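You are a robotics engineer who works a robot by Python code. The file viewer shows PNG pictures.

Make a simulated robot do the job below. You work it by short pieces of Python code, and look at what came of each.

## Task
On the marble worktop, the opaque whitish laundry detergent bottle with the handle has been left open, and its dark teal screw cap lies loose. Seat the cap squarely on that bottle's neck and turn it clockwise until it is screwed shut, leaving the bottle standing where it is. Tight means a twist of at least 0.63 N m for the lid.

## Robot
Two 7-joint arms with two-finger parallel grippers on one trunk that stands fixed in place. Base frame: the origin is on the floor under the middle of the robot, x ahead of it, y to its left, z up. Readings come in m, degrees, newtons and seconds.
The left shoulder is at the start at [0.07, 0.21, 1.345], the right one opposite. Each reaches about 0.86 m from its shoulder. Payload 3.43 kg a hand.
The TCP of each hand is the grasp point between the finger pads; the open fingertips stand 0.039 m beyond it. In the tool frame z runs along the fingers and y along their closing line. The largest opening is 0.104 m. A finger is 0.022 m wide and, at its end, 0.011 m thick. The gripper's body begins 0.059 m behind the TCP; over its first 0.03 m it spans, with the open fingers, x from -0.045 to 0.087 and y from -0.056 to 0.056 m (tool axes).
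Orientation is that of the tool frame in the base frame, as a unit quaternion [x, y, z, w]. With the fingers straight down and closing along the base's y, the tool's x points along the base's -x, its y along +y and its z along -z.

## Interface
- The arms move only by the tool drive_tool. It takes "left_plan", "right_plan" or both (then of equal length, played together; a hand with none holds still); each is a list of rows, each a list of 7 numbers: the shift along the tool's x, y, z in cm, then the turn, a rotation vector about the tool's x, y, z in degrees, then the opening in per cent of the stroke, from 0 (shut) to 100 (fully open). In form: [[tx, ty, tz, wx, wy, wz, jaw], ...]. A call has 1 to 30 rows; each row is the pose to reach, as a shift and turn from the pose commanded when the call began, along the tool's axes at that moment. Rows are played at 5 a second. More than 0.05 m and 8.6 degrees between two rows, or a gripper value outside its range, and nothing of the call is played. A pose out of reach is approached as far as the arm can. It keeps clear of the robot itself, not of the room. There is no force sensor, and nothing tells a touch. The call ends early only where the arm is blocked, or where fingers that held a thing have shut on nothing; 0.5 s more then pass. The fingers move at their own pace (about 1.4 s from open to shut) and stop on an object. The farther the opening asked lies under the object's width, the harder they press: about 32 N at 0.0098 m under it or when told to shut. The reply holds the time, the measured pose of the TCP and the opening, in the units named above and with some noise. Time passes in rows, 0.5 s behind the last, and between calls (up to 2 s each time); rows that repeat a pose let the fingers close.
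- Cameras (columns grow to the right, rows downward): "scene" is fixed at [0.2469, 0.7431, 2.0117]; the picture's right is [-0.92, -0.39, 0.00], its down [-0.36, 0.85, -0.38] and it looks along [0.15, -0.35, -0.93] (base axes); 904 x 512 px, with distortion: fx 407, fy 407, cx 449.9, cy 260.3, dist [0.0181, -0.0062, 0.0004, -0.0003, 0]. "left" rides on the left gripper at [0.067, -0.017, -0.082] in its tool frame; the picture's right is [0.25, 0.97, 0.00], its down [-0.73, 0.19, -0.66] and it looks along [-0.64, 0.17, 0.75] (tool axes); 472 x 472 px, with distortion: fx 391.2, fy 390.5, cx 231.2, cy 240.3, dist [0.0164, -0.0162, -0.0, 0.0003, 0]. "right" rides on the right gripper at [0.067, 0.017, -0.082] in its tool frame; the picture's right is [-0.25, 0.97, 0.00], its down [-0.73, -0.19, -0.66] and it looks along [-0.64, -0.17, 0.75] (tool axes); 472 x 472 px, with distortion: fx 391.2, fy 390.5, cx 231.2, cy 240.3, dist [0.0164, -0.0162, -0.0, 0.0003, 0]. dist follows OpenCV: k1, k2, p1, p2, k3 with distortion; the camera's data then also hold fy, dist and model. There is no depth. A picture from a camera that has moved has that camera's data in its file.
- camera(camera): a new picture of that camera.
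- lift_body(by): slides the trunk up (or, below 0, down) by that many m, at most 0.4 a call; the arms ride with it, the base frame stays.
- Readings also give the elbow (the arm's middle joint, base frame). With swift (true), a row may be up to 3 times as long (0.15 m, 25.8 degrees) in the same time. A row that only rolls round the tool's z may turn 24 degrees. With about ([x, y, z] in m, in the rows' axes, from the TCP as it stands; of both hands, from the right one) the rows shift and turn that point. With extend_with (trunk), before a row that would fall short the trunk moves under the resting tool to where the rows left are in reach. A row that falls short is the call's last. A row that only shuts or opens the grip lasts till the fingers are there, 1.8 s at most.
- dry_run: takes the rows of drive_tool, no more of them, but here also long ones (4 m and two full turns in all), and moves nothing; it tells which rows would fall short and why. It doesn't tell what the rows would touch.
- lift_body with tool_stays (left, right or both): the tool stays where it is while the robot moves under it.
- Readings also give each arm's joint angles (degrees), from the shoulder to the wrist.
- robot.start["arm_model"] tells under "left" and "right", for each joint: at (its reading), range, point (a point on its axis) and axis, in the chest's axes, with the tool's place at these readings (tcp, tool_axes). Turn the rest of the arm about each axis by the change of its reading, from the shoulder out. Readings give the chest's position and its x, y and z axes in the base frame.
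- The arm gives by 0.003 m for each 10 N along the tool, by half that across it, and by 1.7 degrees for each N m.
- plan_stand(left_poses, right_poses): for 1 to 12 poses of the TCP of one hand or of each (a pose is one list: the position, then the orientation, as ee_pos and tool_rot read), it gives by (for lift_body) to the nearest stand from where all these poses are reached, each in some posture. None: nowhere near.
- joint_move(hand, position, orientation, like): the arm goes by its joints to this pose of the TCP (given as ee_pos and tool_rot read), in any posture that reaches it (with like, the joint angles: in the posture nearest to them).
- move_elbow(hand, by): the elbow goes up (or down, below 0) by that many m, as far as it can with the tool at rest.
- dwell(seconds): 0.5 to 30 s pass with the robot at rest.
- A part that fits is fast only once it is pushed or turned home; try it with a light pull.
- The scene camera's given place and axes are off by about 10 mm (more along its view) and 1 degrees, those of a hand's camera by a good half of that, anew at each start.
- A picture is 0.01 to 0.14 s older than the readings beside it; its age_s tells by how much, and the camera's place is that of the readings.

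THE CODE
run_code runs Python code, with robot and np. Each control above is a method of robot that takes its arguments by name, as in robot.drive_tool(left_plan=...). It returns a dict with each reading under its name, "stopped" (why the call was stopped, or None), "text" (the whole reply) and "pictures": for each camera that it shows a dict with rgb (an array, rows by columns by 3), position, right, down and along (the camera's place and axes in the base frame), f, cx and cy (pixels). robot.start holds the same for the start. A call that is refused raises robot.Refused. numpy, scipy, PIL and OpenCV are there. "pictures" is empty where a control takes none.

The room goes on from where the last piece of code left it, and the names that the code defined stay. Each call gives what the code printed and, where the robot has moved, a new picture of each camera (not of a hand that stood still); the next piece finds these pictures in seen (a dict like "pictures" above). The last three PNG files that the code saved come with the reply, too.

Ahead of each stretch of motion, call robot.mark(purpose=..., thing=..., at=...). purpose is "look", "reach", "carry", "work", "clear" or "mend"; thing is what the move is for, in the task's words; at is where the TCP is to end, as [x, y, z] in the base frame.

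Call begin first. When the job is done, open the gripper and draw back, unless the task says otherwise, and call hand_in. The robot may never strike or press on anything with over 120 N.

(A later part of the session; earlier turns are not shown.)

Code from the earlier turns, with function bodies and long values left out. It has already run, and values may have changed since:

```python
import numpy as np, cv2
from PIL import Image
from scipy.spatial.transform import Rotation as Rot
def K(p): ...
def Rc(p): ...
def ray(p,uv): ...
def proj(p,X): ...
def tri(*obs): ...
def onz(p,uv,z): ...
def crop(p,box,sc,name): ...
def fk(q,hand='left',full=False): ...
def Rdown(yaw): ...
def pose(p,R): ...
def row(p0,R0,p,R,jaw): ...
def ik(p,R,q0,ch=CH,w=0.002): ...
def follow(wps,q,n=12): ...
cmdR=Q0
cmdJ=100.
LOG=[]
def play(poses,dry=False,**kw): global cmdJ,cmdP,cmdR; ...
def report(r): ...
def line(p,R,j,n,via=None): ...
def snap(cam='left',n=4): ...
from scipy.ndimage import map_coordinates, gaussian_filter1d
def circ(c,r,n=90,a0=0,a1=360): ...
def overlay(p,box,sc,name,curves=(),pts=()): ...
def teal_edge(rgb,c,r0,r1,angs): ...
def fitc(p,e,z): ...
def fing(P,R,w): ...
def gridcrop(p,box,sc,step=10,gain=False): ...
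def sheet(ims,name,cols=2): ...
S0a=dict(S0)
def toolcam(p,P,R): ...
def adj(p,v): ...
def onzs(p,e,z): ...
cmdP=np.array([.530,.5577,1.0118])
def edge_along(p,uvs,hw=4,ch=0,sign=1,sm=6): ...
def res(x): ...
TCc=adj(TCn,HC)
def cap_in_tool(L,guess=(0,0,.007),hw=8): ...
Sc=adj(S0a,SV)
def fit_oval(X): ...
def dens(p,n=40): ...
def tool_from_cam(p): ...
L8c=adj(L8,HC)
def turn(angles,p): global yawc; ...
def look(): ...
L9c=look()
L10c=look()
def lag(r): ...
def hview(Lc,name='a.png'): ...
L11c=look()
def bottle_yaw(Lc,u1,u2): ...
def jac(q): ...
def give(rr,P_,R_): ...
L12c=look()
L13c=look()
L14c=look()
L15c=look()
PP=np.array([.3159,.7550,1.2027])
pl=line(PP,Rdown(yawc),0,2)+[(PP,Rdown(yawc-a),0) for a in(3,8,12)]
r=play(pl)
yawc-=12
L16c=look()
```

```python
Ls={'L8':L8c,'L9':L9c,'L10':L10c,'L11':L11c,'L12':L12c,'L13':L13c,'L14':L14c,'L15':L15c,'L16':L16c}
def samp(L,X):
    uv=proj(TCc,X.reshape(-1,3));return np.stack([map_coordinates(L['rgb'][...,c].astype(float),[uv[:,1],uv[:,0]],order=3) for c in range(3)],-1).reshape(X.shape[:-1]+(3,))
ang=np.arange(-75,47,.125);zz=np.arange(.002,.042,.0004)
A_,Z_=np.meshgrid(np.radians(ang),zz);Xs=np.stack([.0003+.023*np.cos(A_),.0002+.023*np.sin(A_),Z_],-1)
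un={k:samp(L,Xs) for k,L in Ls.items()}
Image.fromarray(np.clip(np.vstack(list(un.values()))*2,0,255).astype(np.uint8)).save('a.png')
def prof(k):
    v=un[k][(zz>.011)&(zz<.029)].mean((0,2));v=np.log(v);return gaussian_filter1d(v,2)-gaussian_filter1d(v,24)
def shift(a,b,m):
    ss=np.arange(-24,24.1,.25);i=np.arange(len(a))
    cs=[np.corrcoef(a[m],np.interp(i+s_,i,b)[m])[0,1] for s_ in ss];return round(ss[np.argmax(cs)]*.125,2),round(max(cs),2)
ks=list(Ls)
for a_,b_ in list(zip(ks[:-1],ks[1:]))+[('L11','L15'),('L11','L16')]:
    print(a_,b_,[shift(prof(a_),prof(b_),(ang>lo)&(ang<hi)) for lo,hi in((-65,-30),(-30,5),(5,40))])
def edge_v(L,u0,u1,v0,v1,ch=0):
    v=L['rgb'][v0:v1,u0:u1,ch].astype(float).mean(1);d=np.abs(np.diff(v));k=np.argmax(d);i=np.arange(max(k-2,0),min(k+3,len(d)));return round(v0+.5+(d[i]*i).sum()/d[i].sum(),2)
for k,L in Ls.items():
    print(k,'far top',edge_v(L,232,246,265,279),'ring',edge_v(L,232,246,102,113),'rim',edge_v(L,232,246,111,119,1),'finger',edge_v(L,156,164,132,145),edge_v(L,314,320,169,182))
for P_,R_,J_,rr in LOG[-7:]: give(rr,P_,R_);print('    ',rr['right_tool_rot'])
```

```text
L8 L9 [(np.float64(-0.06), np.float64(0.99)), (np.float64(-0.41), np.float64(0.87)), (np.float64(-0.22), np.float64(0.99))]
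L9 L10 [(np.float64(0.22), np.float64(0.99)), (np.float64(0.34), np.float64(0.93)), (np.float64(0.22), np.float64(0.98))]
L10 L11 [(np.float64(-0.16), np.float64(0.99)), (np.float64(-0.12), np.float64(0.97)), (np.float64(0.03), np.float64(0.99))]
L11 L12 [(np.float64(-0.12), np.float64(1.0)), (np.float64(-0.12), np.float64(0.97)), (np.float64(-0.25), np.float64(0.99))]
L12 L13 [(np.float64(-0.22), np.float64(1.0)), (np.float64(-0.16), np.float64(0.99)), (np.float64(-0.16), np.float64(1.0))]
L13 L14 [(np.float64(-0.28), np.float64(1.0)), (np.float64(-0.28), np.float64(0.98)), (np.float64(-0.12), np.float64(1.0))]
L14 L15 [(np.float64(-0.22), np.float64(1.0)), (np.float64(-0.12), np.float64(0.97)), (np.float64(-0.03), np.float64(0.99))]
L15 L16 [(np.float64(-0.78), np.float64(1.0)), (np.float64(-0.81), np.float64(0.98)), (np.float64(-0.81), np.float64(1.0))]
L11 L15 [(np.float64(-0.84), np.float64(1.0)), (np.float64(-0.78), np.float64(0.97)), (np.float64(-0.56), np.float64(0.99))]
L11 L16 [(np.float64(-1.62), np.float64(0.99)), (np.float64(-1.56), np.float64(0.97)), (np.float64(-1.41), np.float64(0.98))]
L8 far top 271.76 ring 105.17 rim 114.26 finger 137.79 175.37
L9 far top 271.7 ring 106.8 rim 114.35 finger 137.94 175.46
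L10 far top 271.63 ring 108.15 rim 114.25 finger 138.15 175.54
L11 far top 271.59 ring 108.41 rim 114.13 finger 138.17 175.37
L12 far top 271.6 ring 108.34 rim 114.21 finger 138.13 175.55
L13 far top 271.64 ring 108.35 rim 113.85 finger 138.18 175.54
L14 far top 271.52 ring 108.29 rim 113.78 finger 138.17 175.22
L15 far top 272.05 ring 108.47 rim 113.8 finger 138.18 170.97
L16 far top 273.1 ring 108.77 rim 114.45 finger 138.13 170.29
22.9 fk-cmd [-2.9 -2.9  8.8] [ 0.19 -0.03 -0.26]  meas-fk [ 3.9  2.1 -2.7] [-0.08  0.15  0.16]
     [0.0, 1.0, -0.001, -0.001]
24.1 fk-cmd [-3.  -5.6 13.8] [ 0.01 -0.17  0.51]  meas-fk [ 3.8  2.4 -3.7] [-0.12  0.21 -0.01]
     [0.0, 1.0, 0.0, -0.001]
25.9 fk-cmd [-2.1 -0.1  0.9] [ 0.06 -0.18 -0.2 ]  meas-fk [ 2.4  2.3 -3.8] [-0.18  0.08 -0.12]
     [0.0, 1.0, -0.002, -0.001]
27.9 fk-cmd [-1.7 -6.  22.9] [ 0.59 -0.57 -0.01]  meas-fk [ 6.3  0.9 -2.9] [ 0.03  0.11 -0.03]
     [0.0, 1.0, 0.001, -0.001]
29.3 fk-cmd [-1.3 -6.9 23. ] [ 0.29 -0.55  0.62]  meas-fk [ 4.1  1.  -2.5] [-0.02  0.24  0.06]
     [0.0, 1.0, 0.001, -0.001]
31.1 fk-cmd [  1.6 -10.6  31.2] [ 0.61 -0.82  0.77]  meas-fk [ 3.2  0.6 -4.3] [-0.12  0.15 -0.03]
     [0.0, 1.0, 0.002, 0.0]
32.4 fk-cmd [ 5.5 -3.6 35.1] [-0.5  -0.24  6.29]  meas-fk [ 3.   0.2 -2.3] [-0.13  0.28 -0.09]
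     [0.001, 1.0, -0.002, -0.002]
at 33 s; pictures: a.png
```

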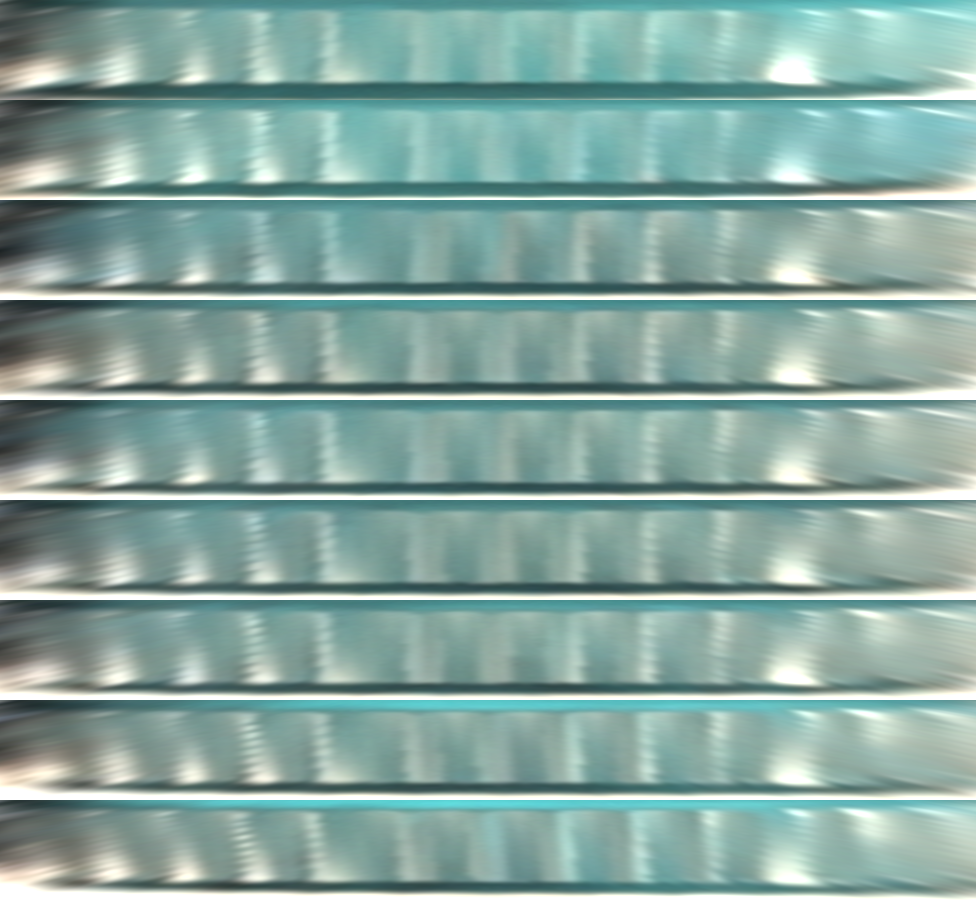

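```python
print(bottle_yaw(L16c,(282.7,96.5),(297.5,121.5)))
Ln=snap();cmdP,cmdR=tool_from_cam(Ln);print(cmdP,(cmdR*Rdown(-225.6).inv()).as_rotvec(degrees=True))
Rt=Rot.from_euler('z',24,degrees=True)*cmdR
tg=np.array([.3125,.7435,cmdP[2]+.0008])
pl=line(tg,Rt,0,8,via=[cmdP+[0,0,.0048],tg+[0,0,.004]])
robot.mark(purpose='mend',thing='laundry detergent bottle',at=[float(v) for v in tg])
r=play(pl);yawc=-201.6
print(r['chest axes'])
L17c=look();hview(L17c)
sheet([gridcrop(L16c,(140,0,360,280),3),gridcrop(L17c,(140,0,360,280),3)],'b.png')
sheet([gridcrop(L,(265,75,315,135),7) for L in(L11c,L15c,L16c,L17c)],'c.png',4)
```

```text
(np.float64(-82.74343308915228), np.float64(0.025669165722591848))
[0.3222 0.7494 1.2342] [ 0.1097 -0.4172  0.0201]
t 34.7 stopped None pos [0.3134, 0.7468, 1.2355] err mm [0.9 3.3 0.5] rot err [ 0.98 -1.07 -0.32] w 0.0456 q [139.9, 48.5, 105.6, 50.4, 61.7, 56.6, -42.2] chest [0.004, 0.0026, 1.346]
[[1.0, 0.0001, -0.0027], [-0.0001, 1.0, -0.0022], [0.0027, 0.0022, 1.0]]
yaw -201.6 tcp [0.3132 0.7473 1.2359] rot err [ 1.02 -1.04 -0.15] cap [0.0006 0.0002 0.0051]
at 35 s; pictures: scene, right, left, a.png, b.png, c.png
```

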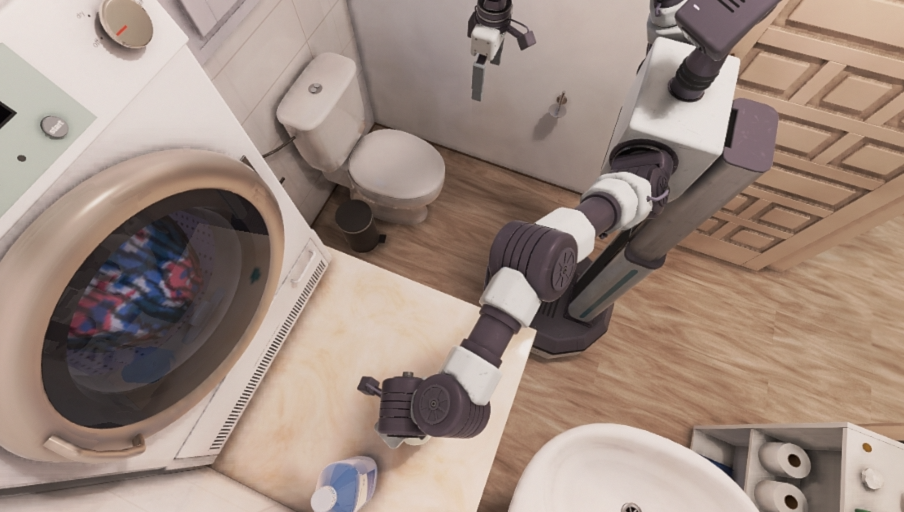

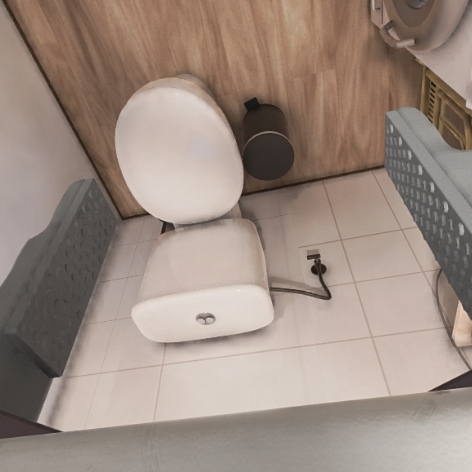

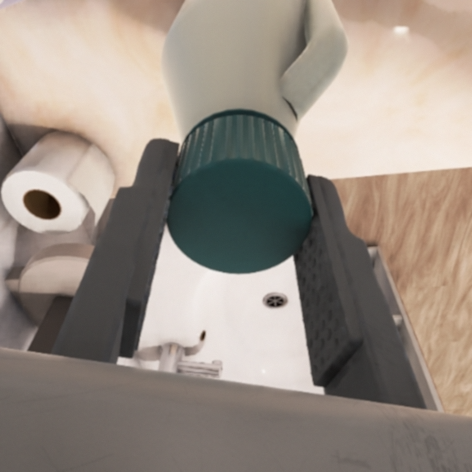

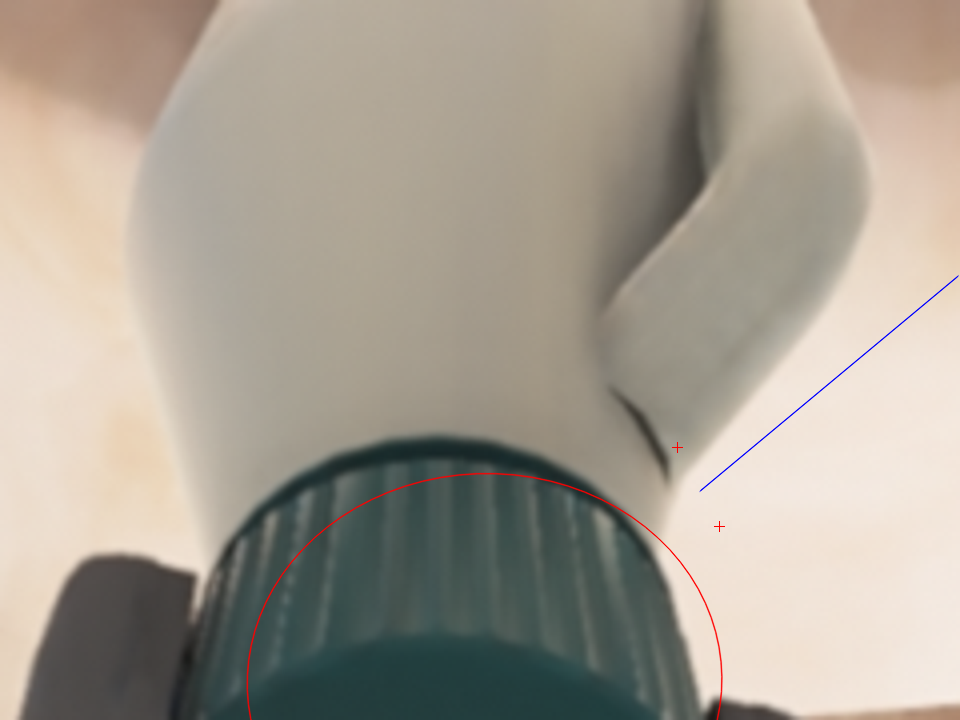

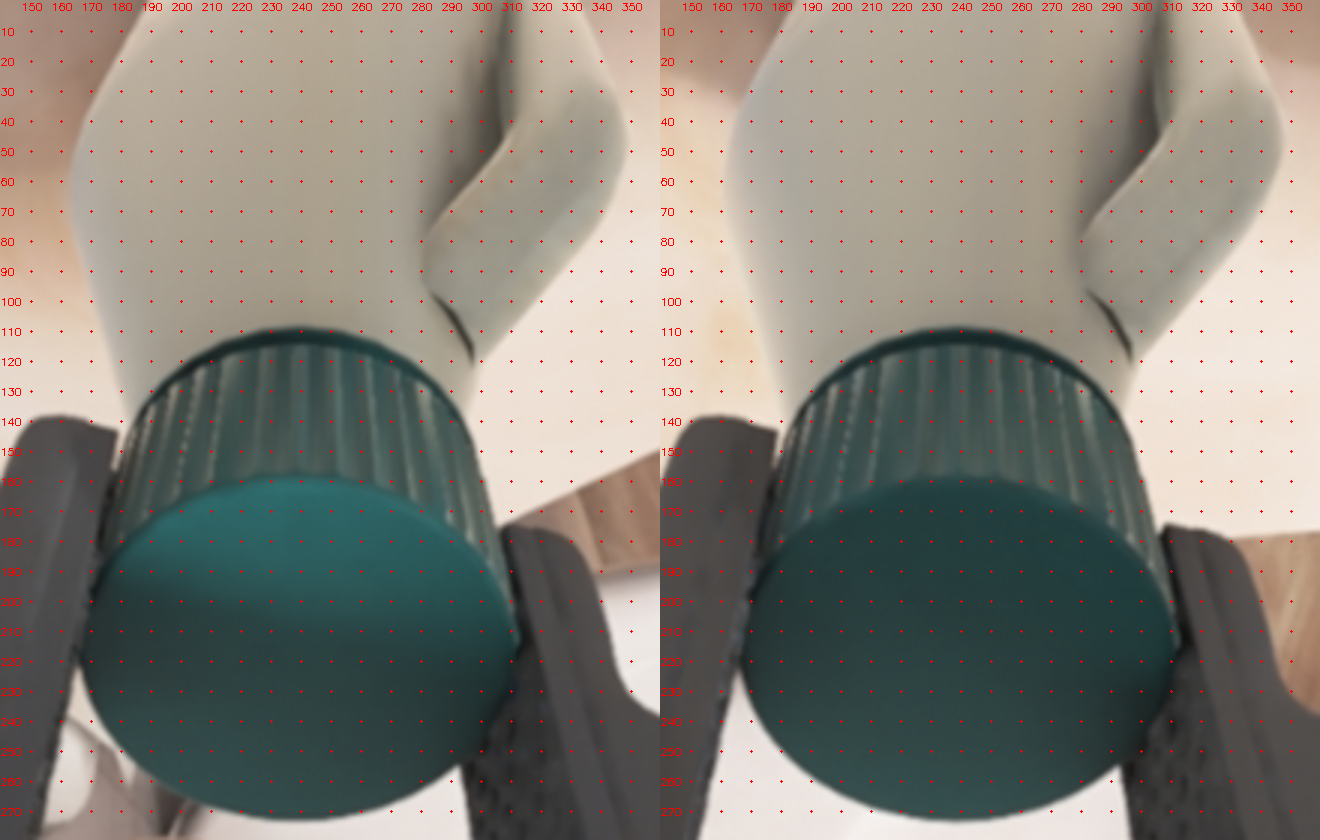

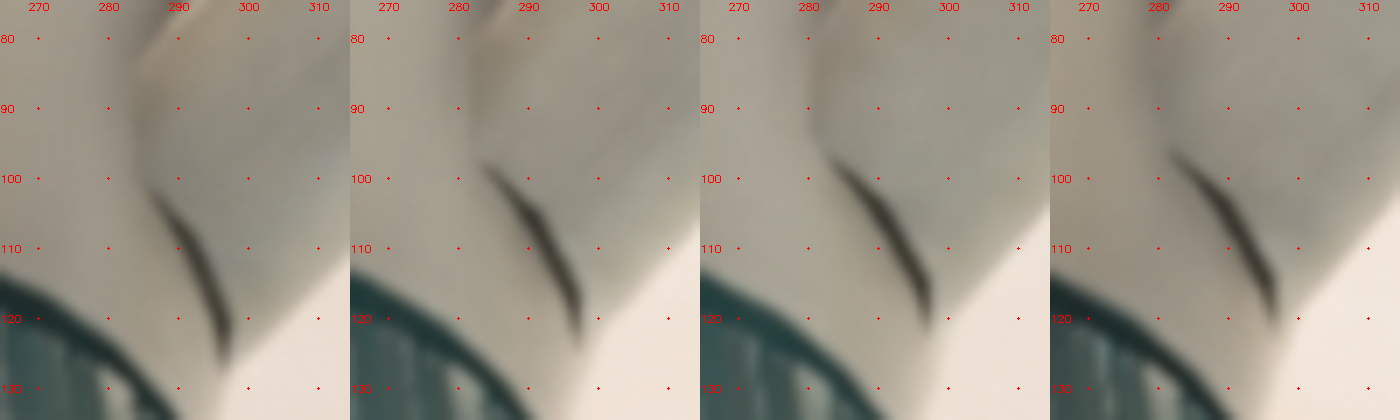

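```python
tg=[0.322,0.665,1.34]
robot.mark(purpose='clear',thing='dark teal screw cap',at=tg)
p1=cmdP+[.005,.0035,0];R1=cmdR
sv=(cmdP.copy(),cmdR,cmdJ)
cmdP,cmdJ=p1,72.
away=line(tg,R1,100,9,via=[p1+[0,0,.095]])
cmdP,cmdR,cmdJ=sv
pl=[(p1,R1,0),(p1,R1,72)]+away
d=play(pl,dry=True);print(d)
if d.startswith('every'):
    r=play(pl)
    S18=snap('scene');sheet([gridcrop(S0a,(370,370,470,470),6),gridcrop(S18,(370,370,470,470),6)],'b.png')
    L18=snap();crop(L18,(0,0,472,472),2,'a.png')
```

```text
every row is in reach
t 37.9 stopped None pos [0.3228, 0.6662, 1.3366] err mm [ 0.8  1.2 -3.4] rot err [ 0.09 -0.2  -0.1 ] w 0.1027 q [148.4, 31.1, 98.8, 66.3, 67.9, 60.1, -38.0] chest [0.0043, 0.0031, 1.3459]
at 38 s; pictures: scene, left, b.png, a.png
```

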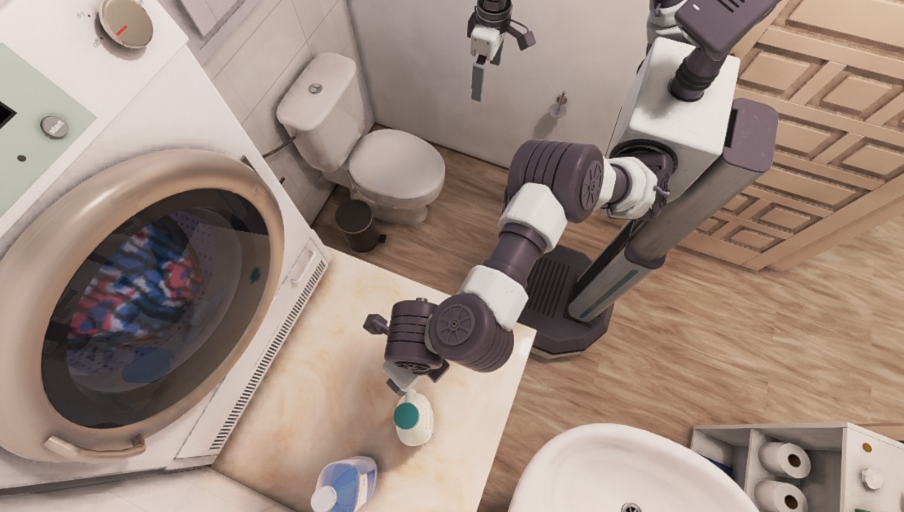

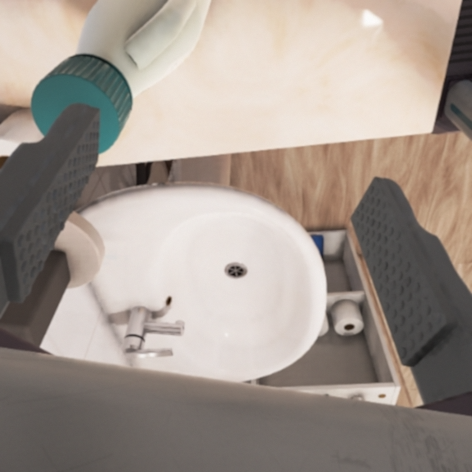

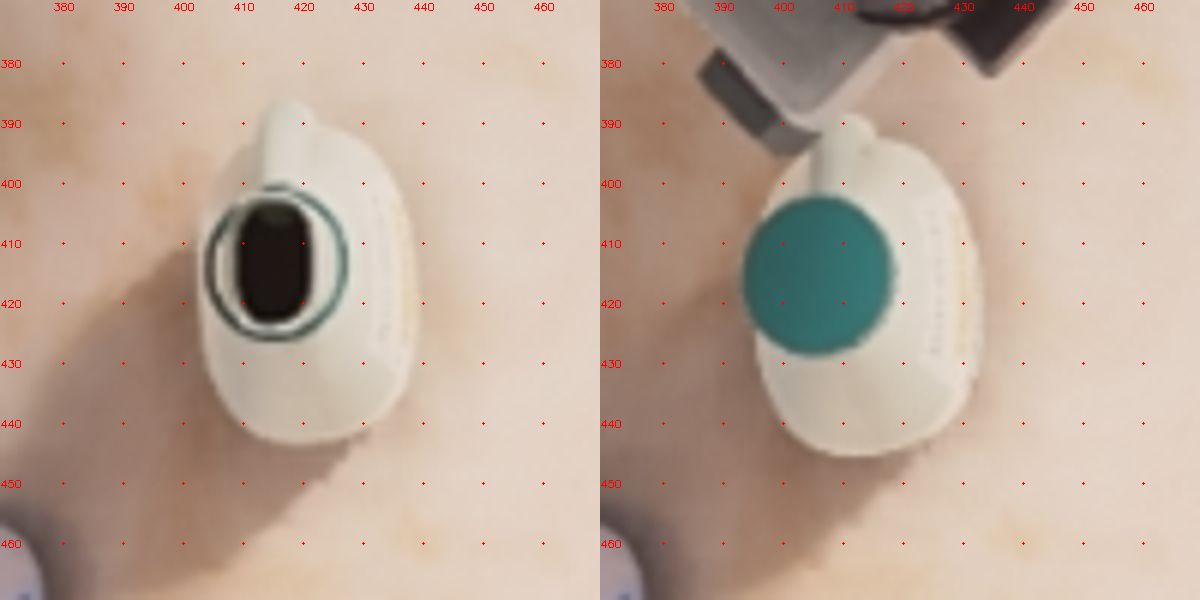

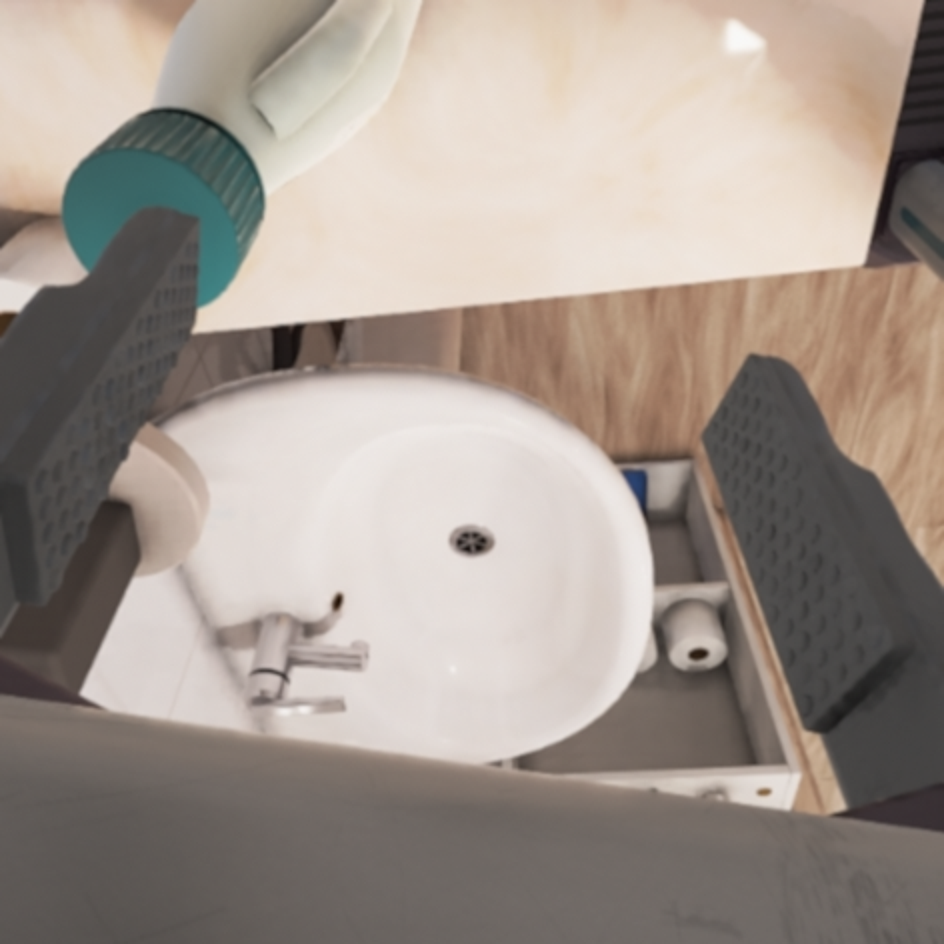

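```python
robot.dwell(seconds=1.5)
S19=snap('scene');L19=snap()
def capc(S):
    a=S['rgb'][395:435,385:430].astype(float);m=(a[...,1]-a[...,0])>20;yy,xx=np.nonzero(m);uv=(xx.mean()+385,yy.mean()+395);return uv,onz(Sc,uv,1.229)
print(capc(S18),capc(S19),onz(Sc,(415.0,413.0),1.224))
sheet([gridcrop(S0a,(370,370,470,470),6),gridcrop(S19,(370,370,470,470),6)],'b.png')
sheet([gridcrop(L18,(10,0,230,180),3),gridcrop(L19,(10,0,230,180),3)],'a.png')
```

```text
((np.float64(406.1696606786427), np.float64(415.5249500998004)), array([0.3249, 0.7474, 1.229 ])) ((np.float64(406.23552894211576), np.float64(415.5728542914172)), array([0.3247, 0.7475, 1.229 ])) [0.3125 0.7374 1.224 ]
at 39 s; pictures: scene, b.png, a.png
```

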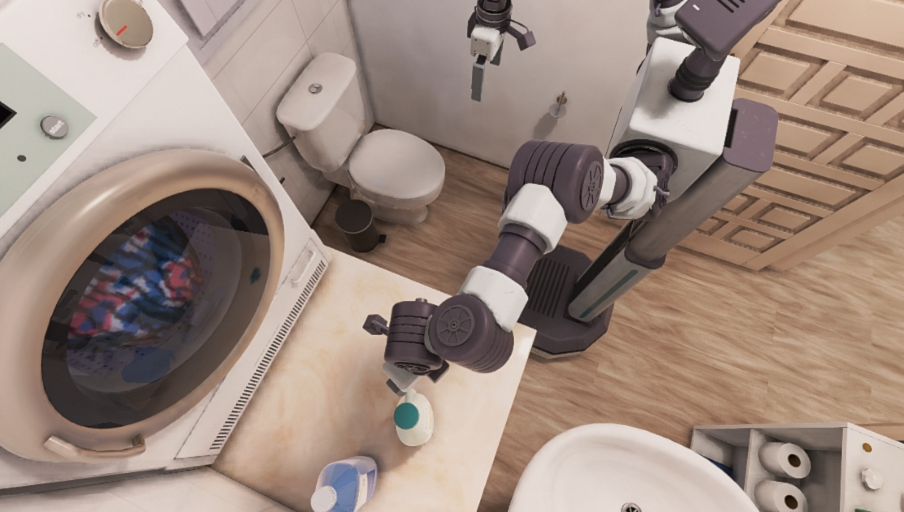

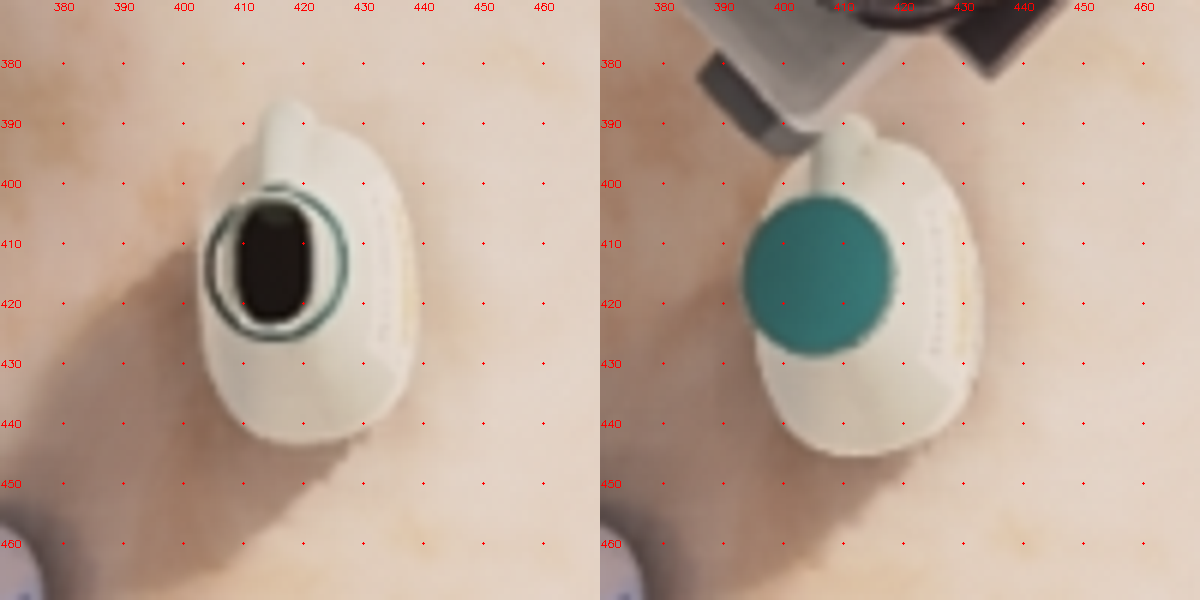

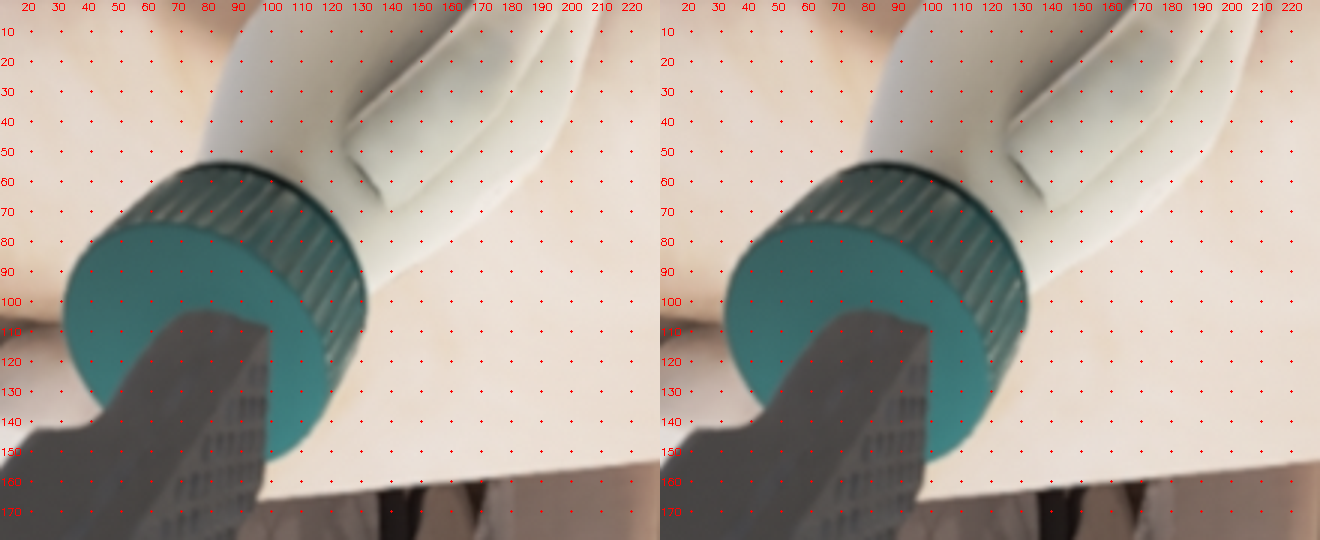

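Request:
hand_in()

```text
Handed in.
```

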